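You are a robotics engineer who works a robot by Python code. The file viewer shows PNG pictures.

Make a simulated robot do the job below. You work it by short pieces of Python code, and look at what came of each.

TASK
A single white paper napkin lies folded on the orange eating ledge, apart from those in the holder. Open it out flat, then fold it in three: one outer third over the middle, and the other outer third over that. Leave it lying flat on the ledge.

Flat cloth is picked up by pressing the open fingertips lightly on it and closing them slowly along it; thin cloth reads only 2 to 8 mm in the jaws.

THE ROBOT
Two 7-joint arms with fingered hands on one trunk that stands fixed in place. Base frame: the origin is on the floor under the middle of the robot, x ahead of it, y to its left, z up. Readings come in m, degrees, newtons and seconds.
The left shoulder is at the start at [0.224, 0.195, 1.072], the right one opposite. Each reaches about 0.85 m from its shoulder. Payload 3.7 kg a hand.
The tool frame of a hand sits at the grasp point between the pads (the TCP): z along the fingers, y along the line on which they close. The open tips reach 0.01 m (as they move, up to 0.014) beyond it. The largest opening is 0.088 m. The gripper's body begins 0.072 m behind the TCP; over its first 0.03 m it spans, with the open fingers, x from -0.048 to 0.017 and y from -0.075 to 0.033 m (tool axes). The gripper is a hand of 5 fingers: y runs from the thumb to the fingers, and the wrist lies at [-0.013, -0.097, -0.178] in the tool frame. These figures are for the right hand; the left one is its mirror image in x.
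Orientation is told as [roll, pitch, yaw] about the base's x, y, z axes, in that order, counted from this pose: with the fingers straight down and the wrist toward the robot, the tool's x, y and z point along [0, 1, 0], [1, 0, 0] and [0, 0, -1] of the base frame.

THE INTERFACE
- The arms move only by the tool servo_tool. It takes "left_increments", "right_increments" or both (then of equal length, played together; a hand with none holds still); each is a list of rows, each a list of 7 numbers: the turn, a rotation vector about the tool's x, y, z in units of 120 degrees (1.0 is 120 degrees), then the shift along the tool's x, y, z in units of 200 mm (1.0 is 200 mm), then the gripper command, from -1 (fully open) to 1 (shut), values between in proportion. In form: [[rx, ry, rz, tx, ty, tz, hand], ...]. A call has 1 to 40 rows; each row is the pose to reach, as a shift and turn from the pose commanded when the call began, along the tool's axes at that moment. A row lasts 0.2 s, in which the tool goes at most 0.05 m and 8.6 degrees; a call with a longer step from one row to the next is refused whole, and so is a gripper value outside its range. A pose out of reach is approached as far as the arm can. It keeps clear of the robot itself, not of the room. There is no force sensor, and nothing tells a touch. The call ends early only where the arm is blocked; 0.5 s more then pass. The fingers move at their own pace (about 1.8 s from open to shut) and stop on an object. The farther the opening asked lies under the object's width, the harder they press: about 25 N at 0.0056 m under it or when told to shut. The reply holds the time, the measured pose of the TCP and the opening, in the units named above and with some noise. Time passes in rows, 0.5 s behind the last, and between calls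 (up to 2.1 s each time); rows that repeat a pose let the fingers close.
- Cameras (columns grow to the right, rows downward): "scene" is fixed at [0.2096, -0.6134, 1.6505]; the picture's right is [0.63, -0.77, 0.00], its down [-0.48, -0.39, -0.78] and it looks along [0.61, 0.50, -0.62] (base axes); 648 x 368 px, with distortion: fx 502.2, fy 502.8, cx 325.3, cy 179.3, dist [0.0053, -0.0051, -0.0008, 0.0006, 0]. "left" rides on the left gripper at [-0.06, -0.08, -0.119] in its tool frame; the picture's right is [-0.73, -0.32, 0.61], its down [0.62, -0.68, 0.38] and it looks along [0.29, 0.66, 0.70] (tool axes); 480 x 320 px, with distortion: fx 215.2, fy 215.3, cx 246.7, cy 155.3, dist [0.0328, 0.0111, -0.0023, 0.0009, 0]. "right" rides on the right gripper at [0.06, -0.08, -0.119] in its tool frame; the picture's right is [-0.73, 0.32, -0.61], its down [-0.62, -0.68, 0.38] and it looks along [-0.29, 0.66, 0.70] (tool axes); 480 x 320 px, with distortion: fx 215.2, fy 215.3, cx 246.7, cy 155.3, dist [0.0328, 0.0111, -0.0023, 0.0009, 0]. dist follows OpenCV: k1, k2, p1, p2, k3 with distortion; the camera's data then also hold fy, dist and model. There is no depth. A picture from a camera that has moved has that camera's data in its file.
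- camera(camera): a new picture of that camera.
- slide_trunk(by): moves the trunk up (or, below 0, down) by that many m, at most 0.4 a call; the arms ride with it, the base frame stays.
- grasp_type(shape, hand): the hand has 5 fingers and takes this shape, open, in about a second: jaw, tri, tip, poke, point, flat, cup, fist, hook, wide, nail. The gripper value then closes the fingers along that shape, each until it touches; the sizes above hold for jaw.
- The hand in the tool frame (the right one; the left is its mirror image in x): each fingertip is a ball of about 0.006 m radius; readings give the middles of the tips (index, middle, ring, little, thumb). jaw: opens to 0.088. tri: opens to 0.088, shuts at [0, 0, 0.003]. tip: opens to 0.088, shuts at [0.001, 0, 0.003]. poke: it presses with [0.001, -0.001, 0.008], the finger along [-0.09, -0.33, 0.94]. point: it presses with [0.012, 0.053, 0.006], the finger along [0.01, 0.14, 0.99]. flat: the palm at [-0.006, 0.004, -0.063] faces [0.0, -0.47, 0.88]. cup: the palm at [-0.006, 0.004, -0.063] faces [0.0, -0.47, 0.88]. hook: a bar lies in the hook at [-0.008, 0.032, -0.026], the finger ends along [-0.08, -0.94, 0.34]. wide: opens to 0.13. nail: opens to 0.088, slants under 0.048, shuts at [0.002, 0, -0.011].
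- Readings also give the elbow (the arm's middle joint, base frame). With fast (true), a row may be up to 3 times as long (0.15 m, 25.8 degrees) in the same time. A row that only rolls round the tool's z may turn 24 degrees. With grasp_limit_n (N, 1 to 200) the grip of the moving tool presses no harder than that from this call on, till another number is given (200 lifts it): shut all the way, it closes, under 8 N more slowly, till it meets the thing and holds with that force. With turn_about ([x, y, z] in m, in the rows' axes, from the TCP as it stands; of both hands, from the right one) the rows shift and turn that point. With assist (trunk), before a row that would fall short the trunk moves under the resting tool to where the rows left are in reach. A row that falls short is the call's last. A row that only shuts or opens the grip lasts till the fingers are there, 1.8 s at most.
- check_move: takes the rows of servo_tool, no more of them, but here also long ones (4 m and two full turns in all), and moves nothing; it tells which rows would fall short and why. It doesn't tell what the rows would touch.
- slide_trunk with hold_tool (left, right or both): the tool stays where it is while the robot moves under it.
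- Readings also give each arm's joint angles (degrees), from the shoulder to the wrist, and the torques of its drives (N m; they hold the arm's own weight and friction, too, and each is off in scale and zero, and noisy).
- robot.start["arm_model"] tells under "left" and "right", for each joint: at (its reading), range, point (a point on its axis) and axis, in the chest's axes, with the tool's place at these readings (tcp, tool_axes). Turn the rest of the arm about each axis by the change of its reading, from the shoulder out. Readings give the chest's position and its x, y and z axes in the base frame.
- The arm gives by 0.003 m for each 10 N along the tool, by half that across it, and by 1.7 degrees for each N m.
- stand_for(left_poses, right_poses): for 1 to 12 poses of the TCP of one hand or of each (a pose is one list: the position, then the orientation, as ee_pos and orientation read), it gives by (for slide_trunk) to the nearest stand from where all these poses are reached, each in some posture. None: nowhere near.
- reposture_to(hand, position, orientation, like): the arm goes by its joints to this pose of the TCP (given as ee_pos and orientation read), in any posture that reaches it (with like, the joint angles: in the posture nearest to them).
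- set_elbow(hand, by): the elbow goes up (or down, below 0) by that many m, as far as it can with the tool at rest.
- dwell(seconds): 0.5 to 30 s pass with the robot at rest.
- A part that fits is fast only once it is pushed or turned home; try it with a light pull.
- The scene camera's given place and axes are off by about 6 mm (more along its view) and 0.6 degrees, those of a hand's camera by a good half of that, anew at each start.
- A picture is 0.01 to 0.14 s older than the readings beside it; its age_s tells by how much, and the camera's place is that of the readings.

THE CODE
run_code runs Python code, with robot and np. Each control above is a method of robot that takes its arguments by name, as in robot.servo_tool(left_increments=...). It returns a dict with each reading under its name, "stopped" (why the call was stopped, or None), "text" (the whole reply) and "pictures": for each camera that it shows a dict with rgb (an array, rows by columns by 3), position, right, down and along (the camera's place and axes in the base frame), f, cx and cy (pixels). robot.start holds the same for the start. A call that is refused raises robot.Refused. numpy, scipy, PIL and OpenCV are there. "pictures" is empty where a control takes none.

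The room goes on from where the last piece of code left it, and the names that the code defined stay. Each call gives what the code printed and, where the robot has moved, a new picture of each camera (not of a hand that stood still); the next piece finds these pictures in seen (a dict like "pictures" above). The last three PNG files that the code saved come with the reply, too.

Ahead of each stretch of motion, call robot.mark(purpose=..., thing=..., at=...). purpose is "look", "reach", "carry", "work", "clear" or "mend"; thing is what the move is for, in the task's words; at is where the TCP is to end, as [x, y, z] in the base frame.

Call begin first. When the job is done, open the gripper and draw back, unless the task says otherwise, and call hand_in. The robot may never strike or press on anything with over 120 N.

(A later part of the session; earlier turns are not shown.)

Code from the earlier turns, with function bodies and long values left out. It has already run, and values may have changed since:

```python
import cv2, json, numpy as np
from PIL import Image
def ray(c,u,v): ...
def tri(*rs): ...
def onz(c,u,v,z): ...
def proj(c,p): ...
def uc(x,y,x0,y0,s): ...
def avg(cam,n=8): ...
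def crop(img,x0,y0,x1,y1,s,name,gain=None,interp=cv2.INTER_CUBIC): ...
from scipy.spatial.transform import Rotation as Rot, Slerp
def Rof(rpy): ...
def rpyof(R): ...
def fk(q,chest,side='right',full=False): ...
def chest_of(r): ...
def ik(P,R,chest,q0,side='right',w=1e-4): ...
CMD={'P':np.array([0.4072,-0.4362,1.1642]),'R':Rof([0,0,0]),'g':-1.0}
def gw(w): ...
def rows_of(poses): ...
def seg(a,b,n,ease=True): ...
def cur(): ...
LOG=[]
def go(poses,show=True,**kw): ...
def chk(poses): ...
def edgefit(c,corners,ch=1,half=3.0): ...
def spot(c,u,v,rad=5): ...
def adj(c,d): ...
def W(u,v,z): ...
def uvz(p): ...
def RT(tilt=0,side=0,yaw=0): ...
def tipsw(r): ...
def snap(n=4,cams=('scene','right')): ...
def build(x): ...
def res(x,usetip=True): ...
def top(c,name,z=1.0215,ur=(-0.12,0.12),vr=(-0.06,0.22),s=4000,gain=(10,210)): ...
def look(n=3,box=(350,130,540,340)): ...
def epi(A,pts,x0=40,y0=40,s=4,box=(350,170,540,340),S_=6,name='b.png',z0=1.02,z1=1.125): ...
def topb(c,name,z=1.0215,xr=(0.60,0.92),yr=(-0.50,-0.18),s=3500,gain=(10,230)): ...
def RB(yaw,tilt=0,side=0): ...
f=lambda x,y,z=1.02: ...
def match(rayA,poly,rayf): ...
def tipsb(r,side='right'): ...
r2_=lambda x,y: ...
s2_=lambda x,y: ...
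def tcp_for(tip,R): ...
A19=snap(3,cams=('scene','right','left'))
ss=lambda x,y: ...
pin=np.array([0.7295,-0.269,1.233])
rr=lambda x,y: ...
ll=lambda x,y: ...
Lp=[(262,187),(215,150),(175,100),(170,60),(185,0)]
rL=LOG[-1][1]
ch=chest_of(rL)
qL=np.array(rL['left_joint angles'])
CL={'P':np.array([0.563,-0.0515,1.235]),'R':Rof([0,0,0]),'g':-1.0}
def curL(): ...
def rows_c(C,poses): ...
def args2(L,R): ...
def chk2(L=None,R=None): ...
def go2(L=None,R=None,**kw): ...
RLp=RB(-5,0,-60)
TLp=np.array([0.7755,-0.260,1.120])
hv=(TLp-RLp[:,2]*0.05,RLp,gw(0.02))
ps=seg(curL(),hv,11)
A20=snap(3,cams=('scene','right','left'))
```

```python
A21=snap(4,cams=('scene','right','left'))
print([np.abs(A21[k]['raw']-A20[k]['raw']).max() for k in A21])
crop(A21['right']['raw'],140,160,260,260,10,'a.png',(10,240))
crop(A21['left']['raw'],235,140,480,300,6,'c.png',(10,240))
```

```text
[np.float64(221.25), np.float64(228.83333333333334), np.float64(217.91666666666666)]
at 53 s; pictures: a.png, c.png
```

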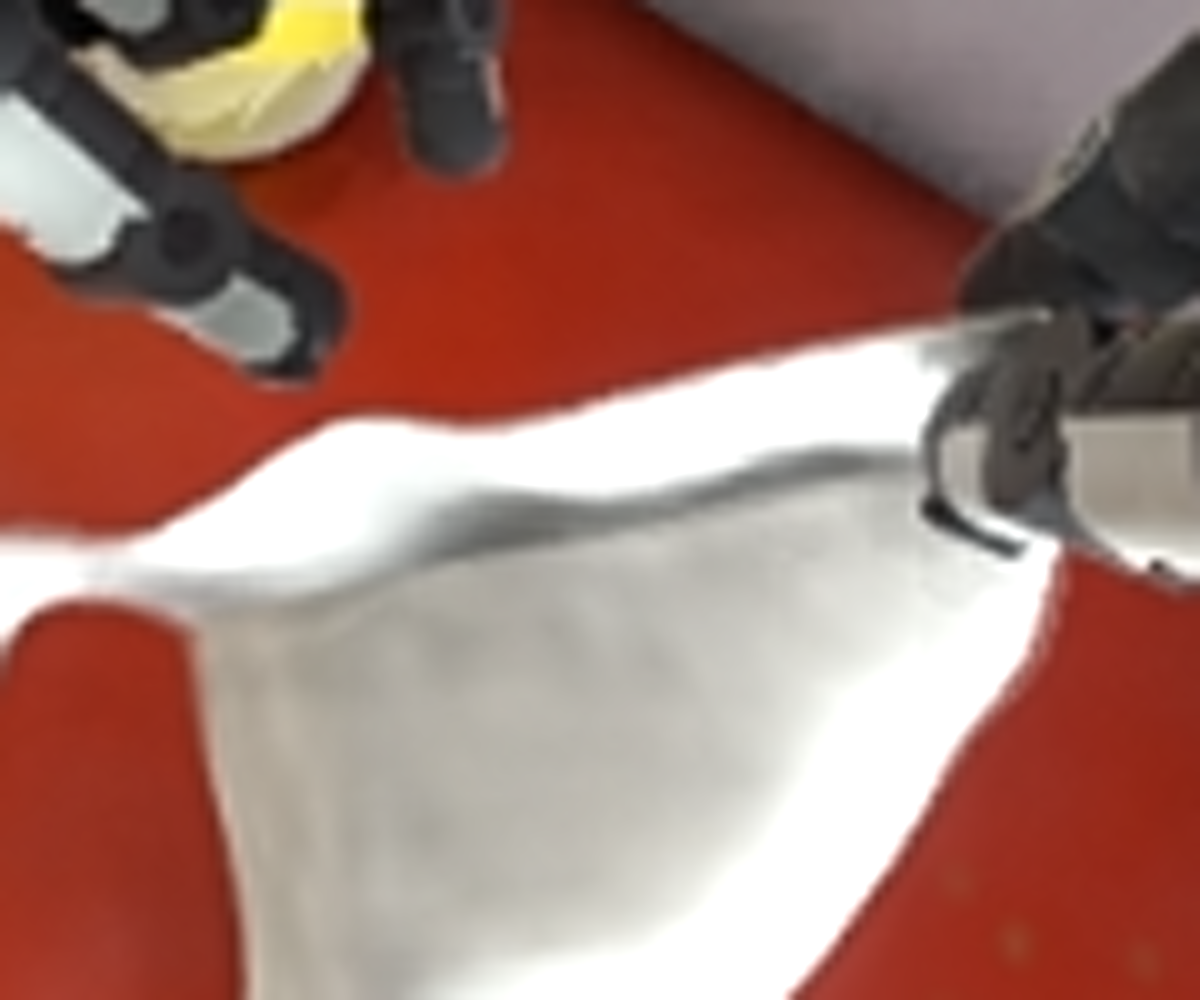

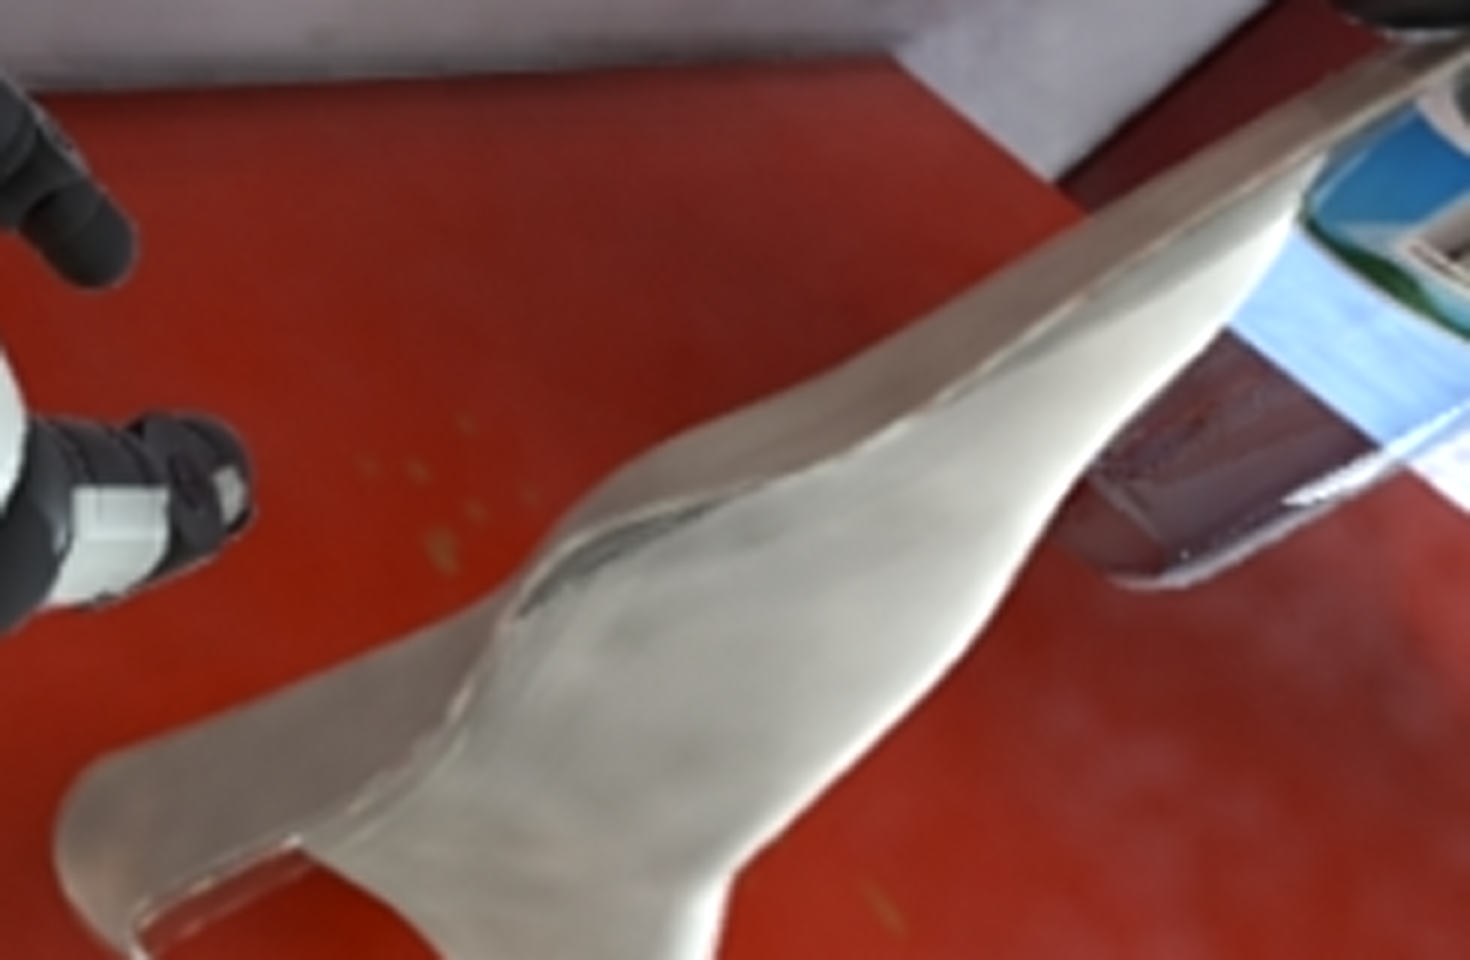

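```python
fr=[]
for i in range(4):
    robot.dwell(seconds=0.5)
    fr.append(np.hstack([robot.camera(camera='right')['pictures']['right']['rgb'][100:320,60:300],robot.camera(camera='left')['pictures']['left']['rgb'][100:320,200:480]]))
im=np.vstack([np.hstack(fr[:2]),np.hstack(fr[2:])])
Image.fromarray(cv2.resize(im,None,fx=1.5,fy=1.5,interpolation=cv2.INTER_CUBIC)).save('a.png')
```

```text
at 57 s; pictures: scene, a.png
```

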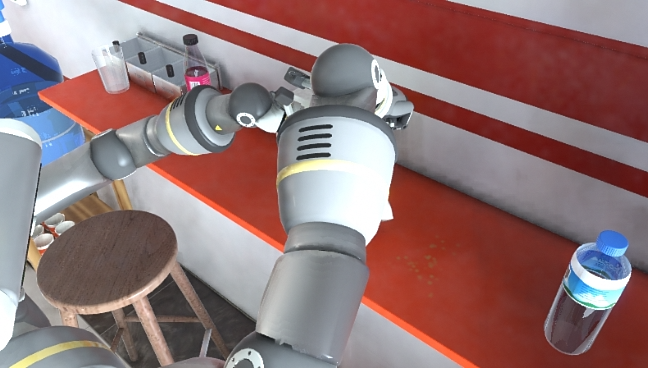

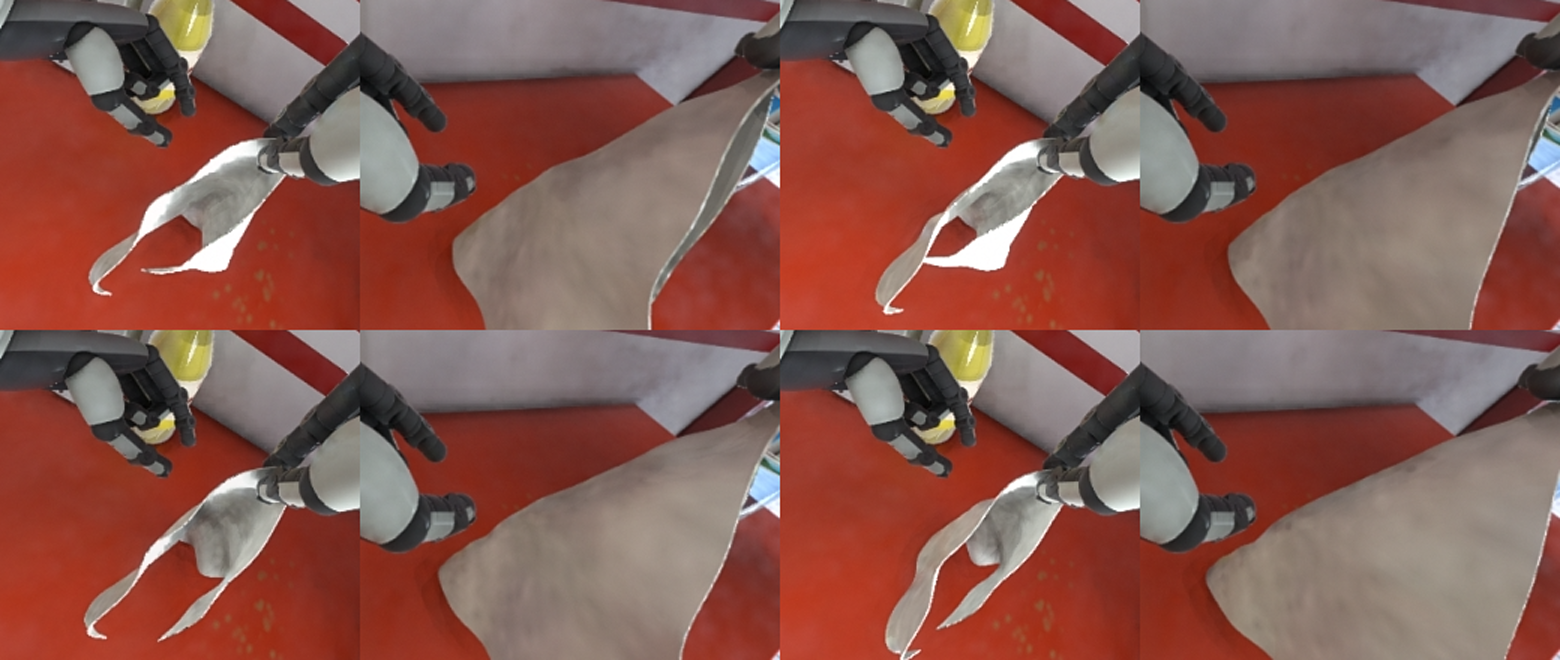

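```python
A22=snap(3,cams=('scene','right','left'))
crop(A22['right']['raw'],100,150,300,320,7,'a.png',(10,255))
crop(A22['left']['raw'],200,100,480,320,5,'c.png',(10,240))
```

```text
at 60 s; pictures: a.png, c.png
```

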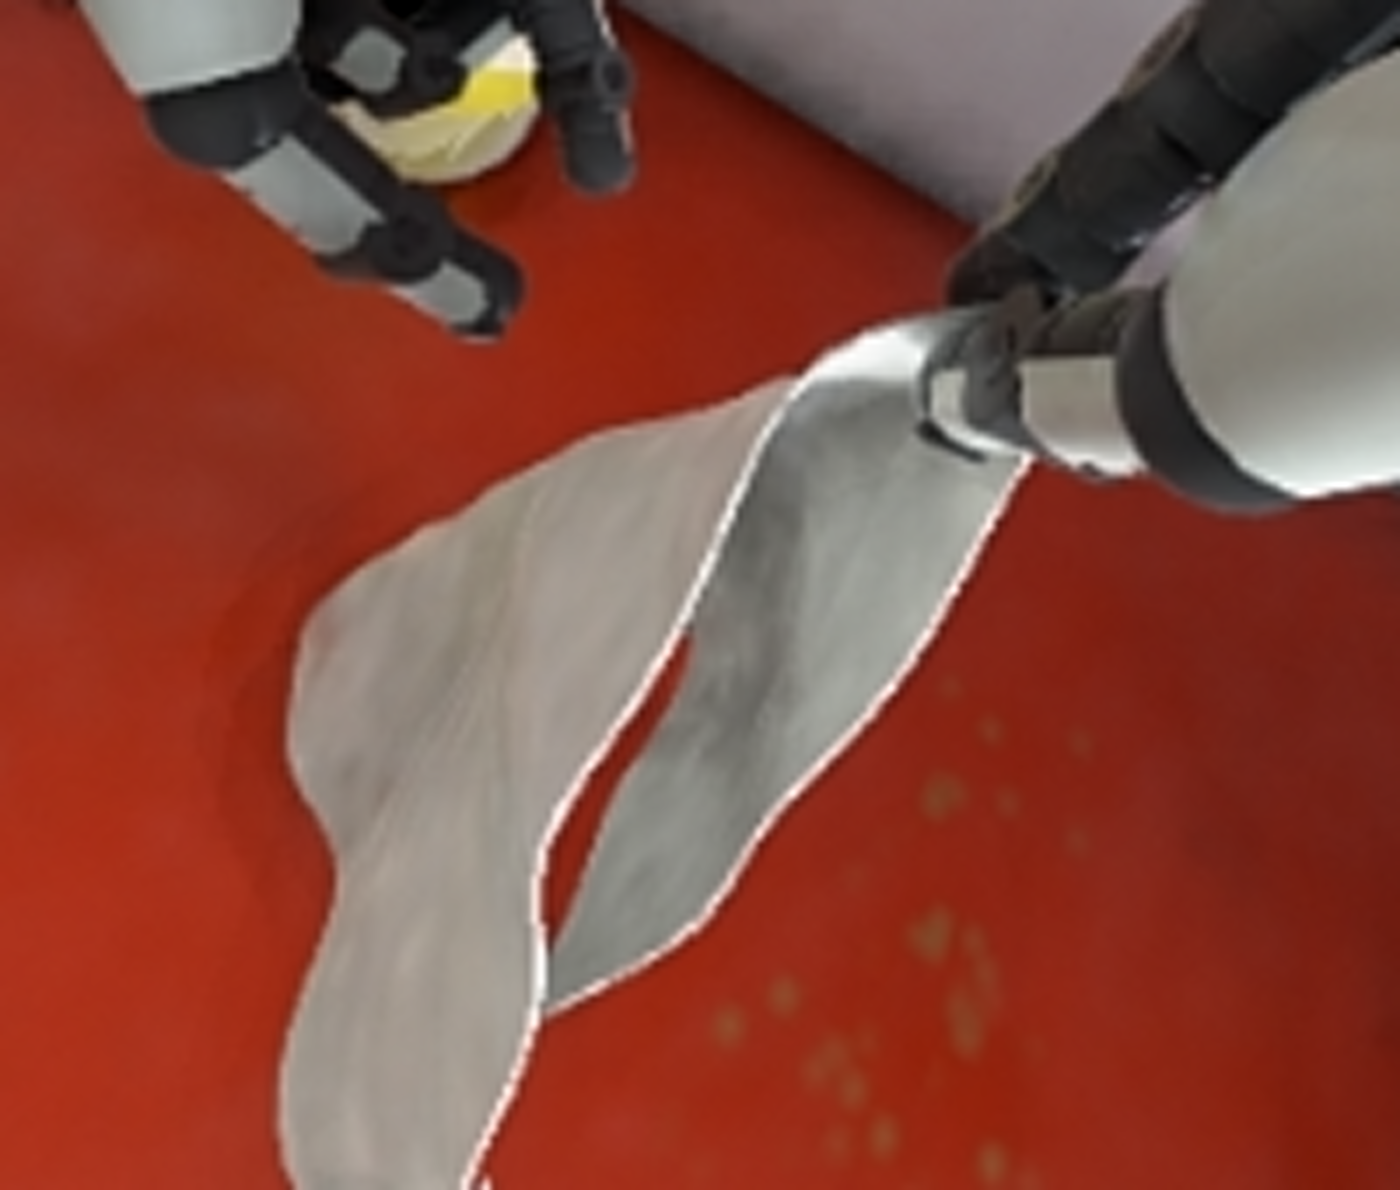

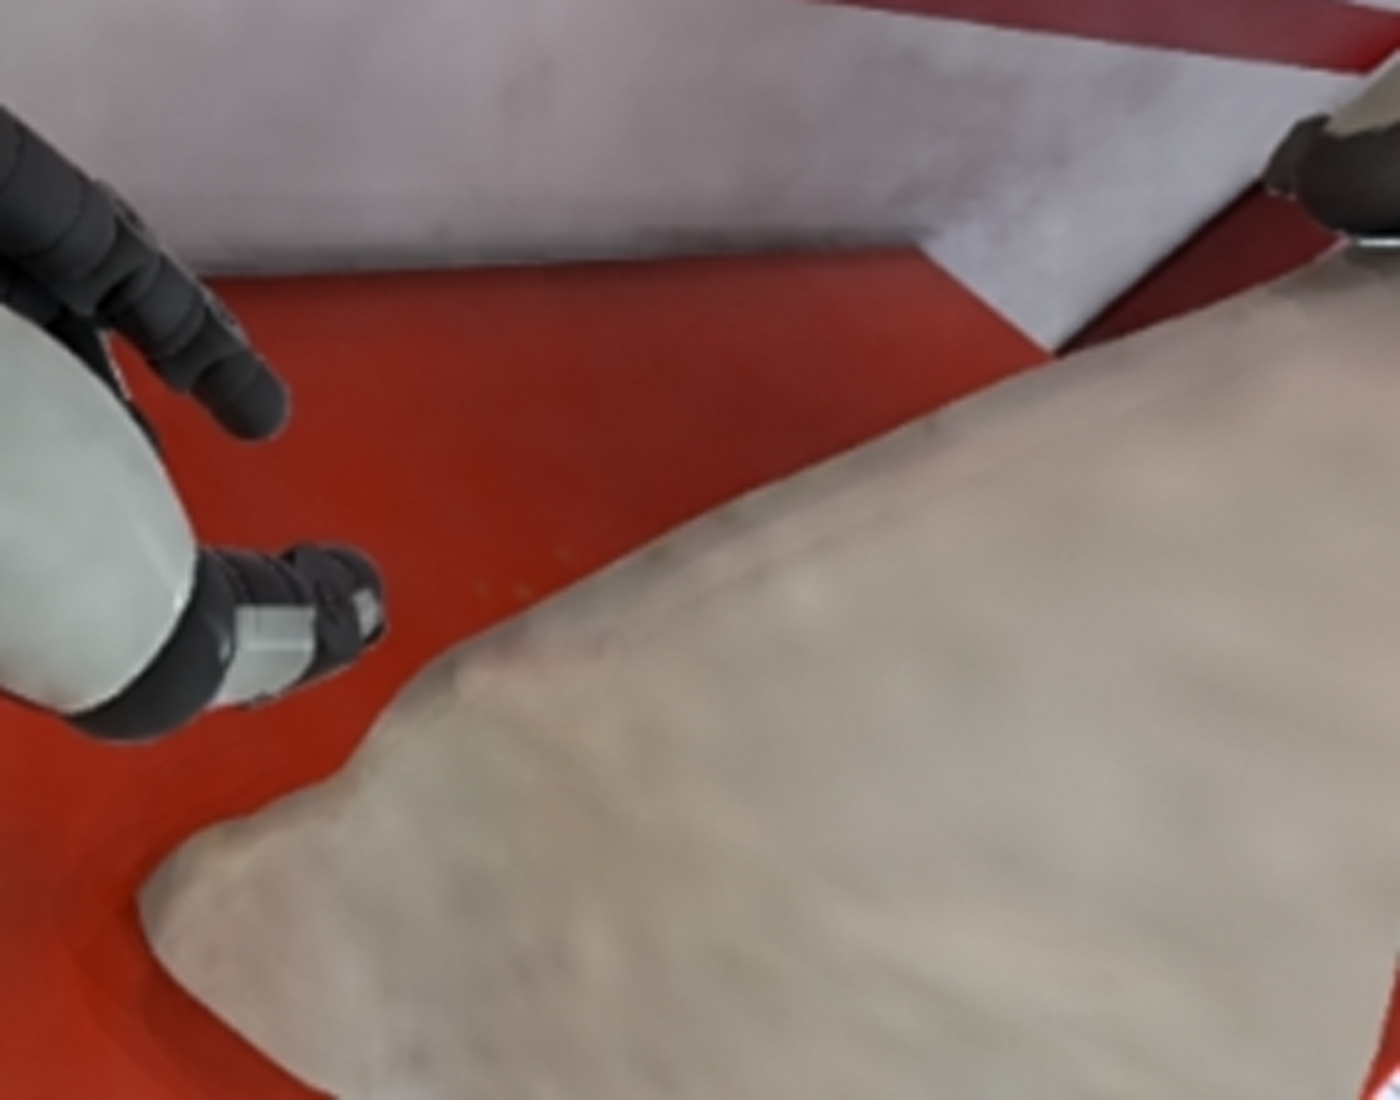

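```python
def onsphere(c,u,v,cen,rad):
    o,d=ray(c,u,v);b=d@(cen-o);disc=b*b-((cen-o)@(cen-o)-rad*rad)
    return o+d*(b+np.sqrt(max(disc,0)))
for rad in (0.135,0.15):
    print('ear',onsphere(A22['right'],*uc(480,1190,100,150,7),pin,rad),'P2',onsphere(A22['right'],*uc(545,1018,100,150,7),pin,rad))
print('bottom',tri(ray(A22['right'],*uc(300,640,100,150,7)),ray(A22['left'],*uc(138,893,200,100,5))))
a=(np.array([0.74,-0.29,1.235]),RB(-55,0,0),1.0)
print(chk2(R=seg(cur(),a,9)))
```

```text
ear [ 0.6717 -0.2822  1.1117] P2 [ 0.6924 -0.2826  1.1039]
ear [ 0.6753 -0.2861  1.0942] P2 [ 0.6969 -0.2862  1.0876]
bottom (array([ 0.7565, -0.2266,  1.0281]), [0.0062, 0.0062])
every row is in reach
right fingertips at the last pose, as now bent (base frame): [[0.743, -0.292, 1.231], [0.733, -0.292, 1.279], [0.721, -0.298, 1.285], [0.712, -0.303, 1.29], [0.735, -0.284, 1.23]]
at 60 s; pictures: scene
```

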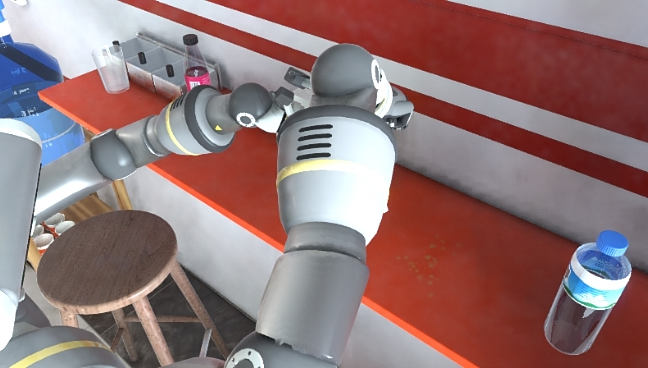

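```python
robot.mark(purpose="reach",thing="second corner of the napkin",at=[0.695,-0.249,1.095])
a=(np.array([0.72,-0.30,1.236]),RB(-80,-5,0),1.0);b=(np.array([0.72,-0.30,1.222]),RB(-80,-5,0),1.0)
Rs=seg(cur(),a,12)+seg(a,b,3)
RLp=RB(15,0,-60)
gl=CL['g']
l1=(np.array([0.73,-0.185,1.145]),RB(5,0,-60),gl);l2=(np.array([0.68,-0.185,1.13]),RLp,gl)
Ls=seg(curL(),l1,6,False)+seg(l1,l2,9)
print(chk2(Ls,Rs))
```

```text
right hand would fall short: row 11, 12, 13, 14, 15 (row 11: joint 2, 6 at its end (1 is at the shoulder); short by 0.002 m and 6.0 degrees; the last pose is in reach with the trunk moved by -0.05 m; with assist the robot looks for a place from which the rows are in reach)
left fingertips at the last pose, as now bent (base frame): [[0.696, -0.184, 1.128], [0.667, -0.149, 1.144], [0.66, -0.138, 1.135], [0.657, -0.129, 1.13], [0.664, -0.192, 1.128]]
right fingertips at the last pose, as now bent (base frame): [[0.722, -0.303, 1.219], [0.713, -0.295, 1.266], [0.699, -0.295, 1.272], [0.688, -0.295, 1.277], [0.718, -0.293, 1.217]]
at 60 s; pictures: scene
```

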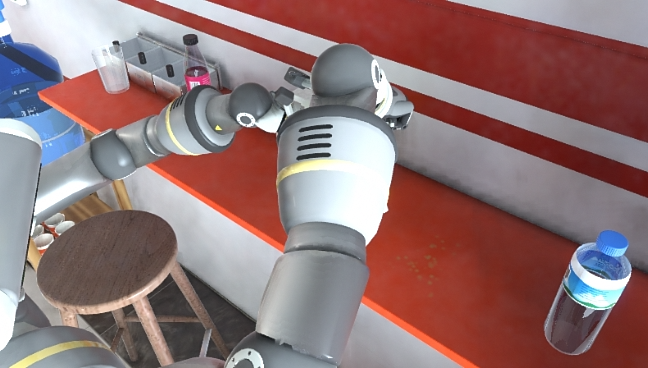

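```python
a=(np.array([0.72,-0.30,1.236]),RB(-80,0,15),1.0);b=(np.array([0.72,-0.30,1.222]),RB(-80,0,15),1.0)
Rs=seg(cur(),a,12,False)+seg(a,b,3)
t=chk2(Ls,Rs);print(t)
if t.startswith('every'):
    r=go2(Ls,Rs)
    A23=snap(3,cams=('scene','right','left'))
    crop(A23['right']['raw'],40,100,340,320,4,'a.png',(10,255))
    crop(A23['left']['raw'],200,60,480,320,4,'c.png',(10,240))
```

```text
every row is in reach
left fingertips at the last pose, as now bent (base frame): [[0.696, -0.184, 1.128], [0.667, -0.149, 1.144], [0.66, -0.138, 1.135], [0.657, -0.129, 1.13], [0.664, -0.192, 1.128]]
right fingertips at the last pose, as now bent (base frame): [[0.723, -0.303, 1.219], [0.702, -0.301, 1.263], [0.687, -0.301, 1.265], [0.676, -0.302, 1.267], [0.719, -0.293, 1.217]]
stopped None t 63.0
  left [0.6792, -0.1848, 1.1288] err [-0.0008  0.0002 -0.0012] rot err 0.2 w 0.0191 tips [[0.6954, -0.183, 1.1274], [0.6638, -0.1919, 1.1277]]
     q [128.6, 11.2, -68.0, 107.2, -138.7, 76.5, -49.3] elb [0.5568, 0.2316, 1.0954] tq [14.74, -0.52, 7.96, -0.53, -0.56, -0.44, -0.1]
  right [0.7213, -0.2996, 1.2212] err [ 0.0013  0.0004 -0.0008] rot err 0.2 w 0.0 tips [[0.7237, -0.302, 1.2181], [0.7207, -0.2919, 1.2175]]
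     q [5.7, 146.1, 52.0, 79.7, -85.6, 101.4, -69.7] elb [0.3881, -0.3648, 1.3103] tq [12.64, 4.95, 4.91, -3.93, -0.43, -0.1, -0.07]
at 63 s; pictures: scene, right, left, a.png, c.png
```

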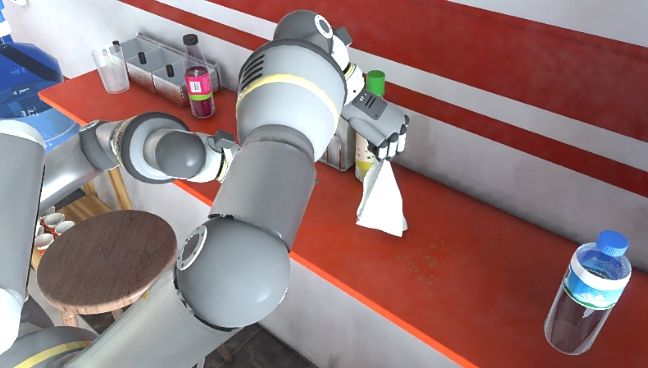

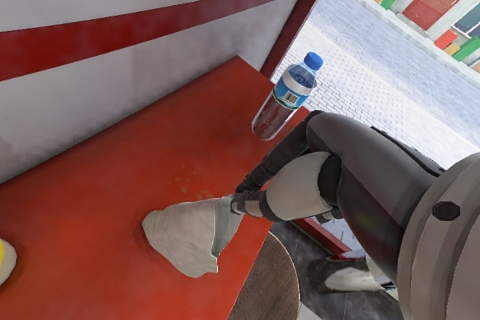

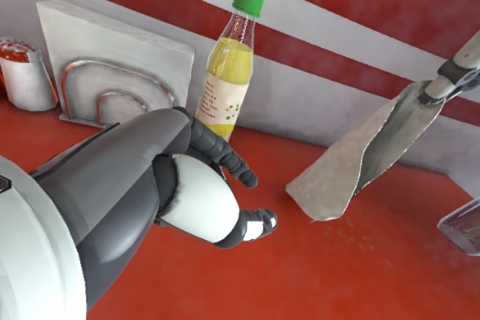

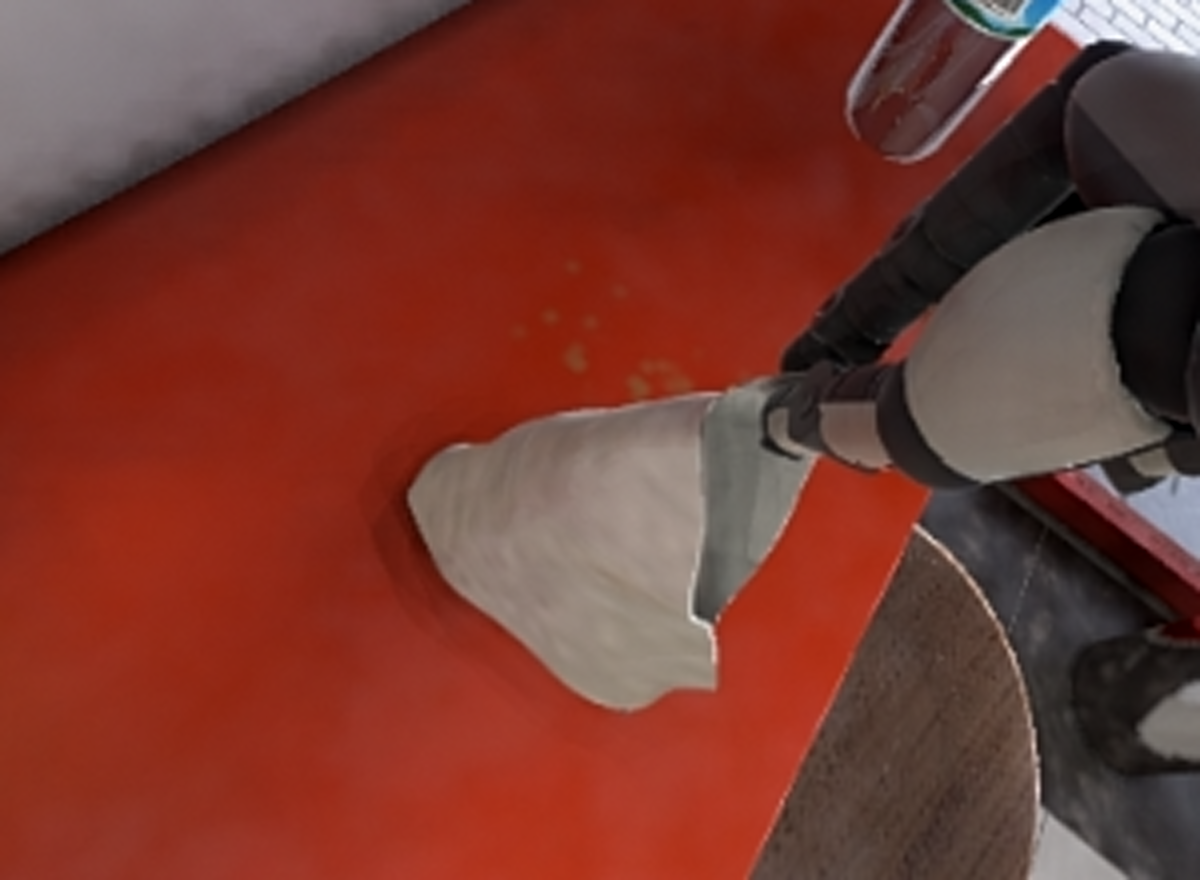

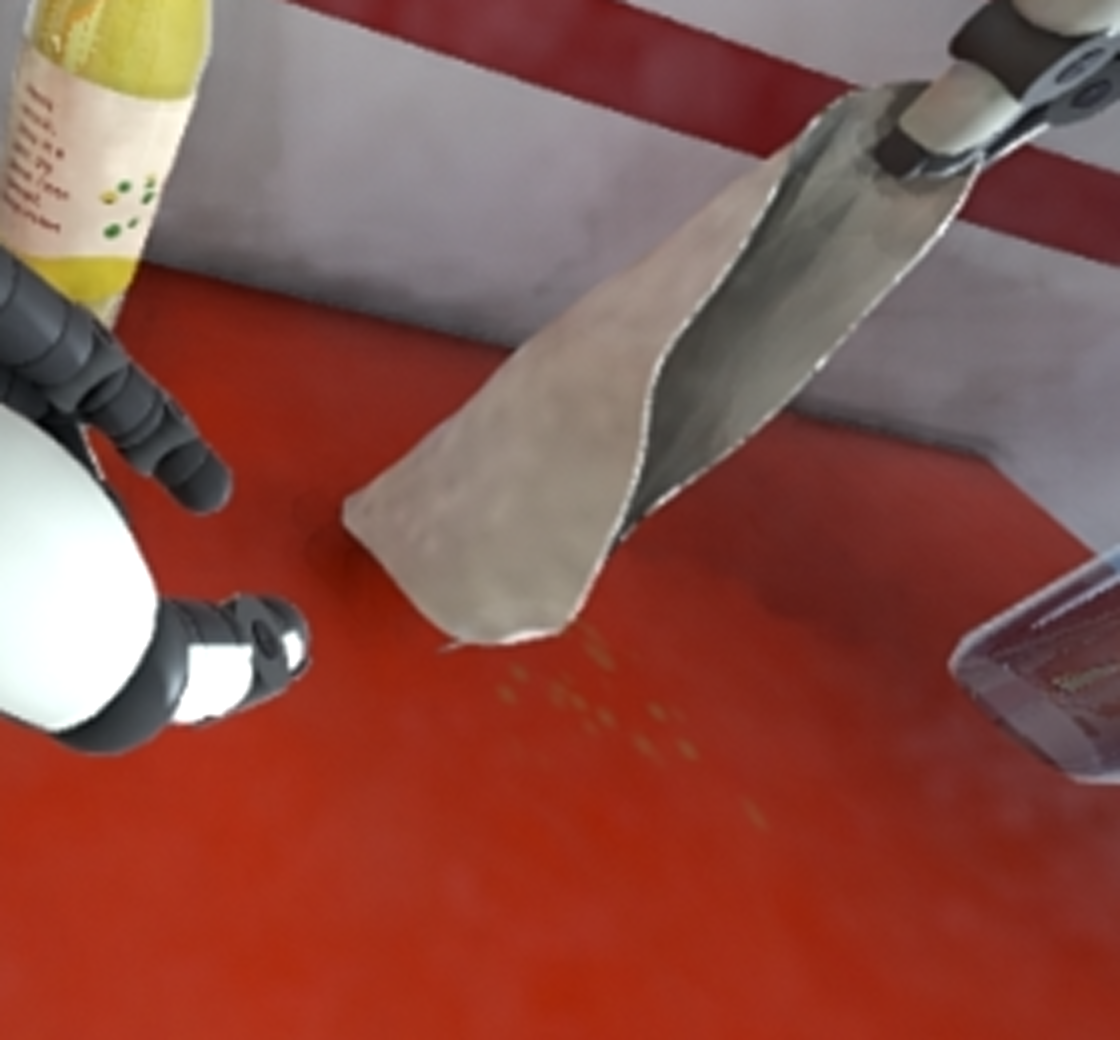

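```python
A24=snap(4,cams=('scene','right','left'))
print([(np.abs(A24[k]['raw']-A23[k]['raw']).max(2)>60).sum() for k in A24])
crop(A24['right']['raw'],130,185,260,295,10,'a.png',(10,255))
crop(A24['left']['raw'],275,120,405,235,10,'c.png',(10,240))
crop(A24['scene']['raw'],340,150,420,250,10,'b.png',(60,255))
```

```text
[np.int64(327), np.int64(343), np.int64(1167)]
at 64 s; pictures: a.png, c.png, b.png
```

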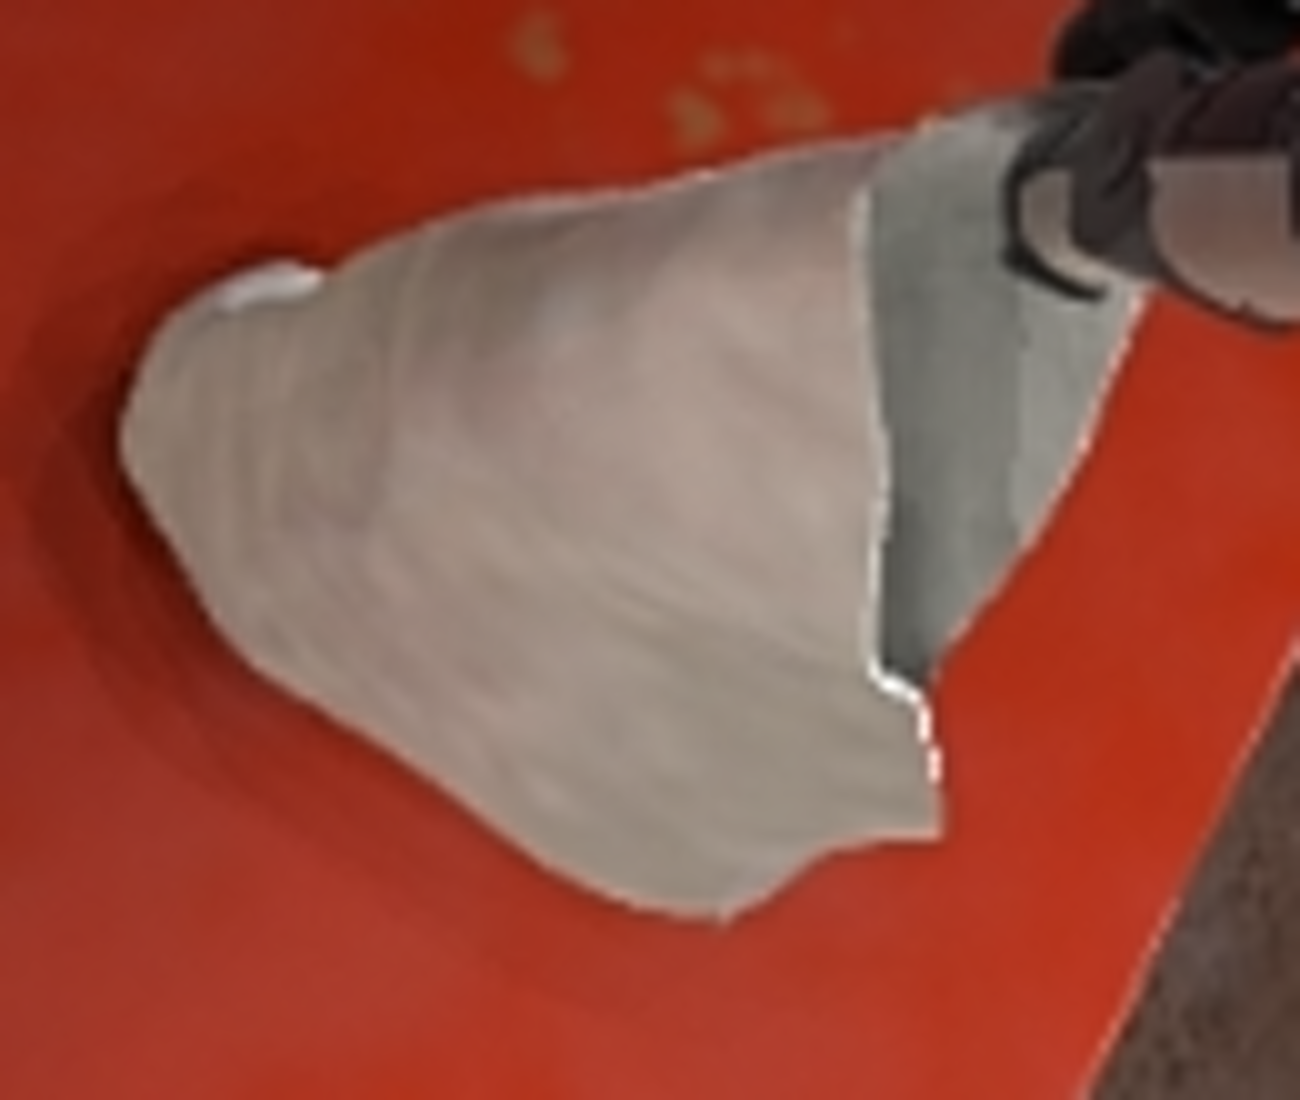

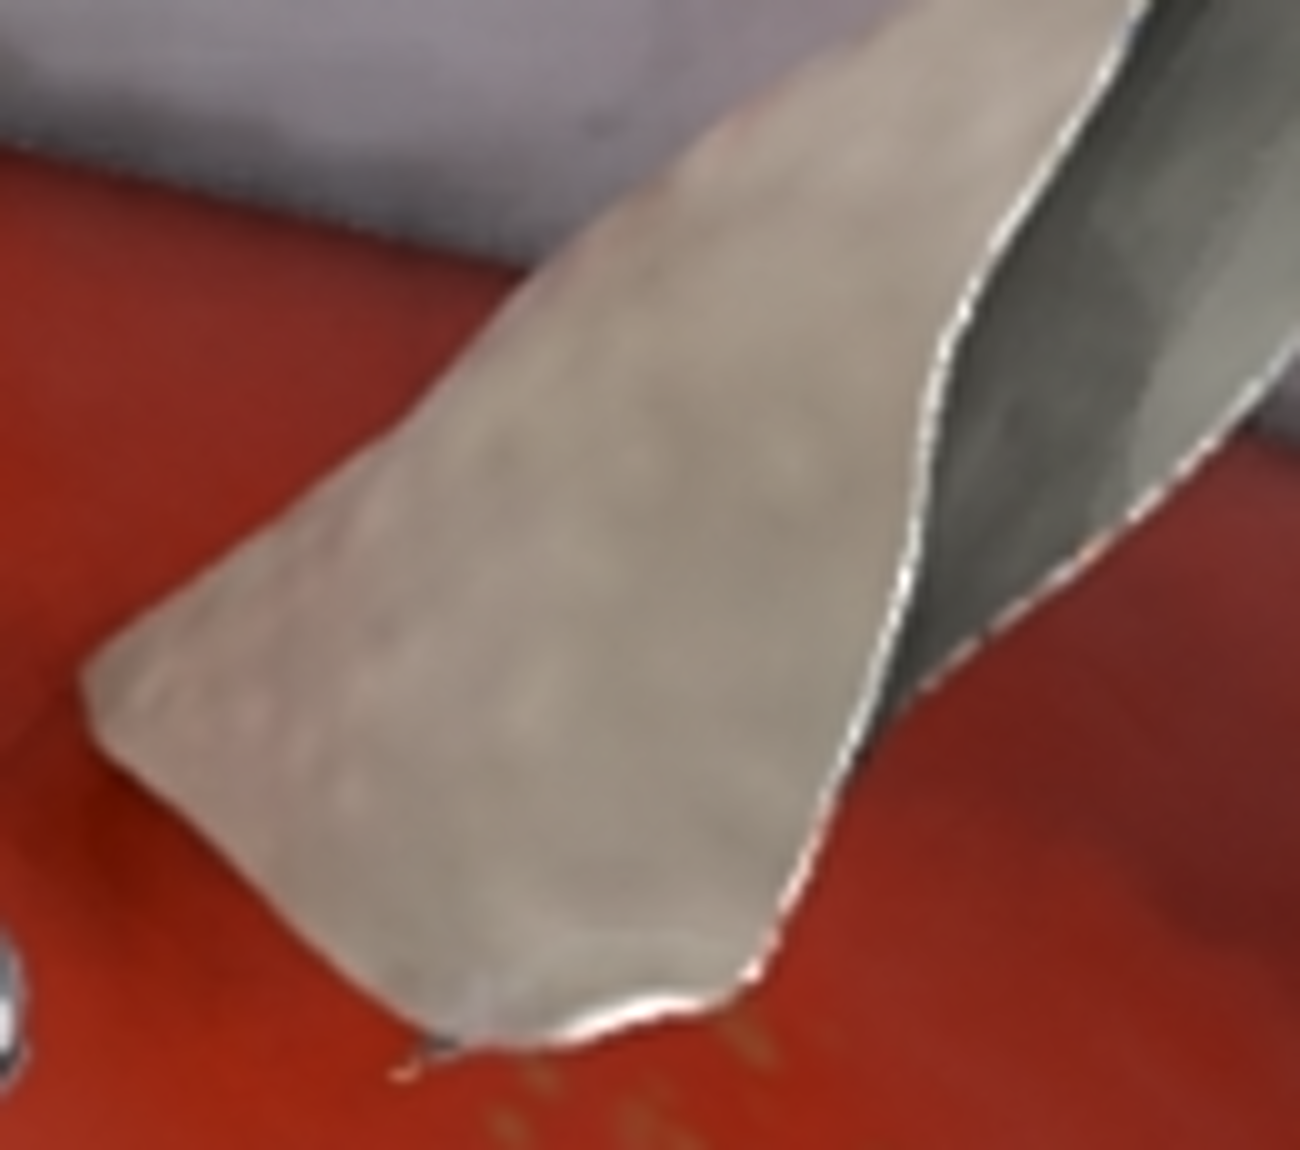

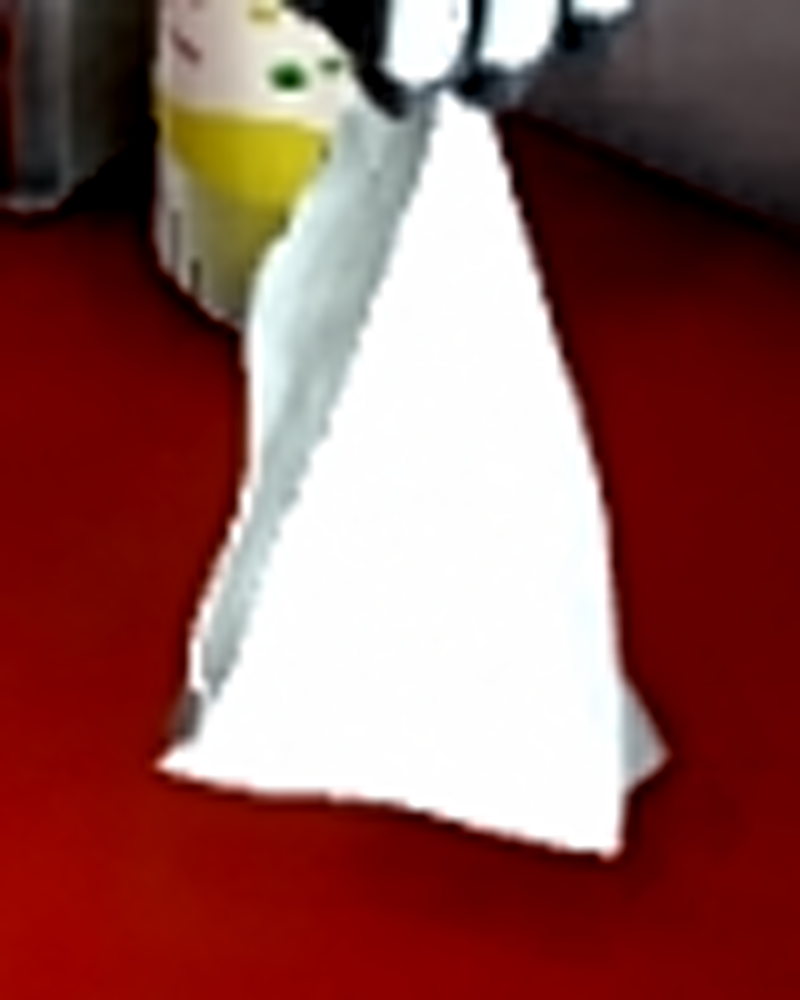

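```python
rr=lambda x,y: ray(A24['right'],*uc(x,y,130,185,10))
ll=lambda x,y: ray(A24['left'],*uc(x,y,275,120,10))
ss=lambda x,y: ray(A24['scene'],*uc(x,y,340,150,10))
print('P2 tip',tri(ll(390,1076),ss(155,767)),tri(ll(390,1076),rr(725,922)))
Lo=[(90,730),(250,880),(420,1030),(490,1050),(570,1040),(650,1015),(720,1003),(760,970),(830,790),(905,580),(945,340),(1130,20)]
for p in [(250,665),(400,760),(560,875),(640,908),(725,918),(780,885),(830,852),(942,835),(935,770),(920,700),(875,665),(885,480),(860,200)]:
    e,P,q=match(rr(*p),Lo[:8] if p[0]<900 and p[1]>660 and p[0]!=875 else Lo[4:],ll);print(p,e,P,q.round(0),'dpin',round(np.linalg.norm(P-[0.722,-0.297,1.218]),3))
print('P2 lower edge')
for p in [(250,792),(400,803),(615,855)]:
    print(p,[ (o+d*t).round(3) for o,d in [ss(*p)] for t in (0.80,0.82,0.84)])
E2=[(890,730),(930,685),(1090,555),(1290,350)]
for p in [(940,660),(1020,560),(1090,440)]: print('E edge',match(rr(*p),E2,ll))
```

```text
P2 tip (array([ 0.6935, -0.2701,  1.0791]), [0.0005, 0.0005]) (array([ 0.6947, -0.2711,  1.0783]), [0.0, 0.0])
(250, 665) 0.0001 [ 0.7563 -0.2667  1.0526] [103. 742.] dpin 0.172
(400, 760) 0.0002 [ 0.7351 -0.2661  1.0652] [183. 818.] dpin 0.156
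(560, 875) 0.0002 [ 0.7133 -0.2644  1.0789] [278. 905.] dpin 0.143
(640, 908) 0.0001 [ 0.7042 -0.2661  1.0831] [342. 961.] dpin 0.14
(725, 918) 0.0001 [ 0.696  -0.2699  1.0855] [ 413. 1024.] dpin 0.138
(780, 885) 0.0001 [ 0.6931 -0.2752  1.0872] [ 478. 1047.] dpin 0.136
(830, 852) 0.0001 [ 0.6911 -0.2797  1.0923] [ 553. 1042.] dpin 0.131
(942, 835) 0.0 [ 0.685  -0.283   1.1105] [727. 998.] dpin 0.115
(935, 770) 0.0 [ 0.6886 -0.2884  1.108 ] [742. 985.] dpin 0.115
(920, 700) 0.0 [ 0.693  -0.295   1.1024] [742. 985.] dpin 0.119
(875, 665) 0.0001 [ 0.6977 -0.2986  1.0912] [ 682. 1010.] dpin 0.129
(885, 480) 0.0 [ 0.7105 -0.3103  1.1068] [815. 828.] dpin 0.113
(860, 200) 0.0006 [ 0.7343 -0.2956  1.1865] [1130.   20.] dpin 0.034
P2 lower edge
(250, 792) [array([ 0.692, -0.289,  1.086]), array([ 0.704, -0.281,  1.072]), array([ 0.716, -0.273,  1.058])]
(400, 803) [array([ 0.705, -0.309,  1.086]), array([ 0.717, -0.302,  1.072]), array([ 0.729, -0.294,  1.058])]
(615, 855) [array([ 0.719, -0.34 ,  1.083]), array([ 0.732, -0.333,  1.069]), array([ 0.744, -0.327,  1.055])]
E edge (0.0007, array([ 0.6983, -0.2895,  1.1337]), array([890., 730.]))
E edge (0.0001, array([ 0.7003, -0.2945,  1.1516]), array([1056.6667,  582.0833]))
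E edge (0.0001, array([ 0.7042, -0.2987,  1.1721]), array([1256.6667,  384.1667]))
at 64 s; pictures: none, as the robot has not moved
```

```python
A25=snap(4,cams=('scene','right','left'))
print([(np.abs(A25[k]['raw']-A24[k]['raw']).max(2)>60).sum() for k in A24])
rr=lambda x,y: ray(A25['right'],*uc(x,y,130,185,10))
ll=lambda x,y: ray(A25['left'],*uc(x,y,275,120,10))
ss=lambda x,y: ray(A25['scene'],*uc(x,y,340,150,10))
Fs=[(335,140),(300,205),(255,290),(248,380),(250,480),(215,580),(193,640),(195,690),(172,735)]
Fl=[(1130,20),(1030,190),(945,340),(925,460),(905,580),(870,690),(830,790),(795,885),(760,970),(720,1003)]
for p in Fl: e,P,q=match(ll(*p),Fs,ss);print('F',p,e,P,q.round(0))
Es=[(440,110),(380,280),(310,460),(250,600),(215,700),(155,767)]
for p in [(1290,350),(1190,460),(1090,555),(930,685)]: e,P,q=match(ll(*p),Es,ss);print('E',p,e,P,q.round(0))
crop(A25['scene']['raw'],345,185,385,240,18,'b.png',(100,255))
crop(A25['right']['raw'],190,235,235,285,18,'a.png',(60,220))
```

```text
[np.int64(0), np.int64(0), np.int64(0)]
F (1130, 20) 0.0001 [ 0.7192 -0.2786  1.1919] [331. 148.]
F (1030, 190) 0.0 [ 0.7129 -0.2759  1.1792] [287. 230.]
F (945, 340) 0.0001 [ 0.7076 -0.2743  1.1674] [254. 305.]
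F (925, 460) 0.0 [ 0.7034 -0.2769  1.1587] [249. 369.]
F (905, 580) 0.0 [ 0.6996 -0.2802  1.1492] [249. 438.]
F (870, 690) 0.0001 [ 0.6961 -0.282   1.1399] [243. 501.]
F (830, 790) 0.0002 [ 0.6919 -0.2819  1.1316] [224. 555.]
F (795, 885) 0.0001 [ 0.6877 -0.2818  1.1238] [205. 608.]
F (760, 970) 0.0 [ 0.6845 -0.2825  1.1155] [194. 661.]
F (720, 1003) 0.0 [ 0.6849 -0.2828  1.1097] [195. 688.]
E (1290, 350) 0.0 [ 0.7028 -0.2965  1.1764] [360. 332.]
E (1190, 460) 0.0003 [ 0.7008 -0.2948  1.1663] [339. 385.]
E (1090, 555) 0.0002 [ 0.6992 -0.2929  1.1562] [319. 438.]
E (930, 685) 0.0002 [ 0.6978 -0.2891  1.1402] [288. 512.]
at 64 s; pictures: b.png, a.png
```

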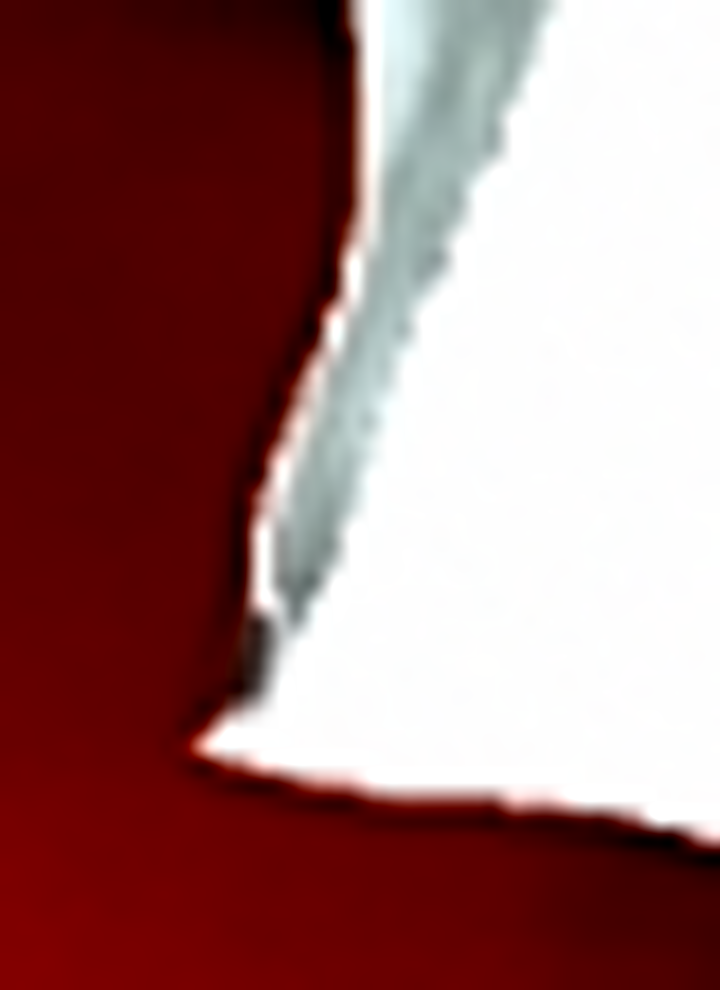

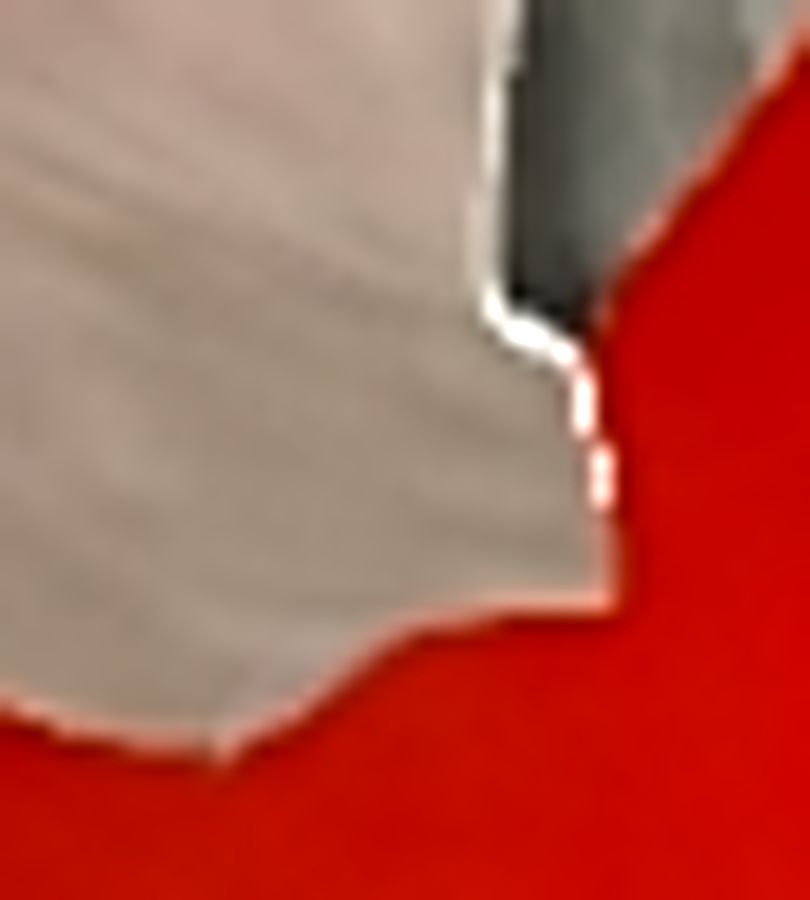

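```python
def Lth(th,R,w): return (np.array(th)-R@np.array([0,-(w/2+0.006),0.002]),R,gw(w))
RL=RB(45,0,-75)
p0=Lth([0.665,-0.255,1.160],RB(38,0,-72),0.04)
p1=Lth([0.680,-0.276,1.168],RL,0.04)
p2=Lth([0.714,-0.288,1.168],RL,0.04)
Ls=seg(curL(),p0,5,False)+seg(p0,p1,3,False)
t=chk2(Ls+seg(p1,p2,3)+[Lth([0.70,-0.272,1.11],RL,0.04)]);print(t)
if t.startswith('every'):
    robot.mark(purpose="reach",thing="second corner of the napkin",at=list(p2[0]))
    r=go2(Ls)
    A26=snap(3,cams=('scene','right','left'))
    crop(A26['right']['raw'],100,150,300,320,5,'a.png',(10,255))
    crop(A26['left']['raw'],200,60,420,320,4,'c.png',(10,255))
```

```text
every row is in reach
left fingertips at the last pose, as now bent (base frame): [[0.73, -0.244, 1.109], [0.686, -0.226, 1.114], [0.676, -0.221, 1.102], [0.671, -0.217, 1.095], [0.707, -0.267, 1.109]]
stopped None t 65.7
  left [0.6971, -0.2553, 1.1668] err [ 0.0001  0.0009 -0.0017] rot err 0.1 w 0.0388 tips [[0.7178, -0.239, 1.1659], [0.6799, -0.2763, 1.1664]]
     q [148.7, -10.1, -88.0, 87.9, -145.8, 90.8, -7.8] elb [0.5206, 0.1047, 1.1972] tq [13.14, 3.53, 7.82, -1.79, -0.71, 0.04, -0.08]
  right [0.7211, -0.3001, 1.2209] err [ 0.0011 -0.0001 -0.0011] rot err 0.3 w 0.0 tips [[0.7235, -0.3025, 1.2178], [0.7205, -0.2924, 1.2171]]
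     q [5.4, 146.0, 51.8, 79.8, -85.7, 101.1, -69.6] elb [0.3873, -0.3616, 1.3104] tq [12.82, 5.87, 5.22, -3.93, -0.43, -0.03, -0.02]
at 66 s; pictures: scene, left, a.png, c.png
```

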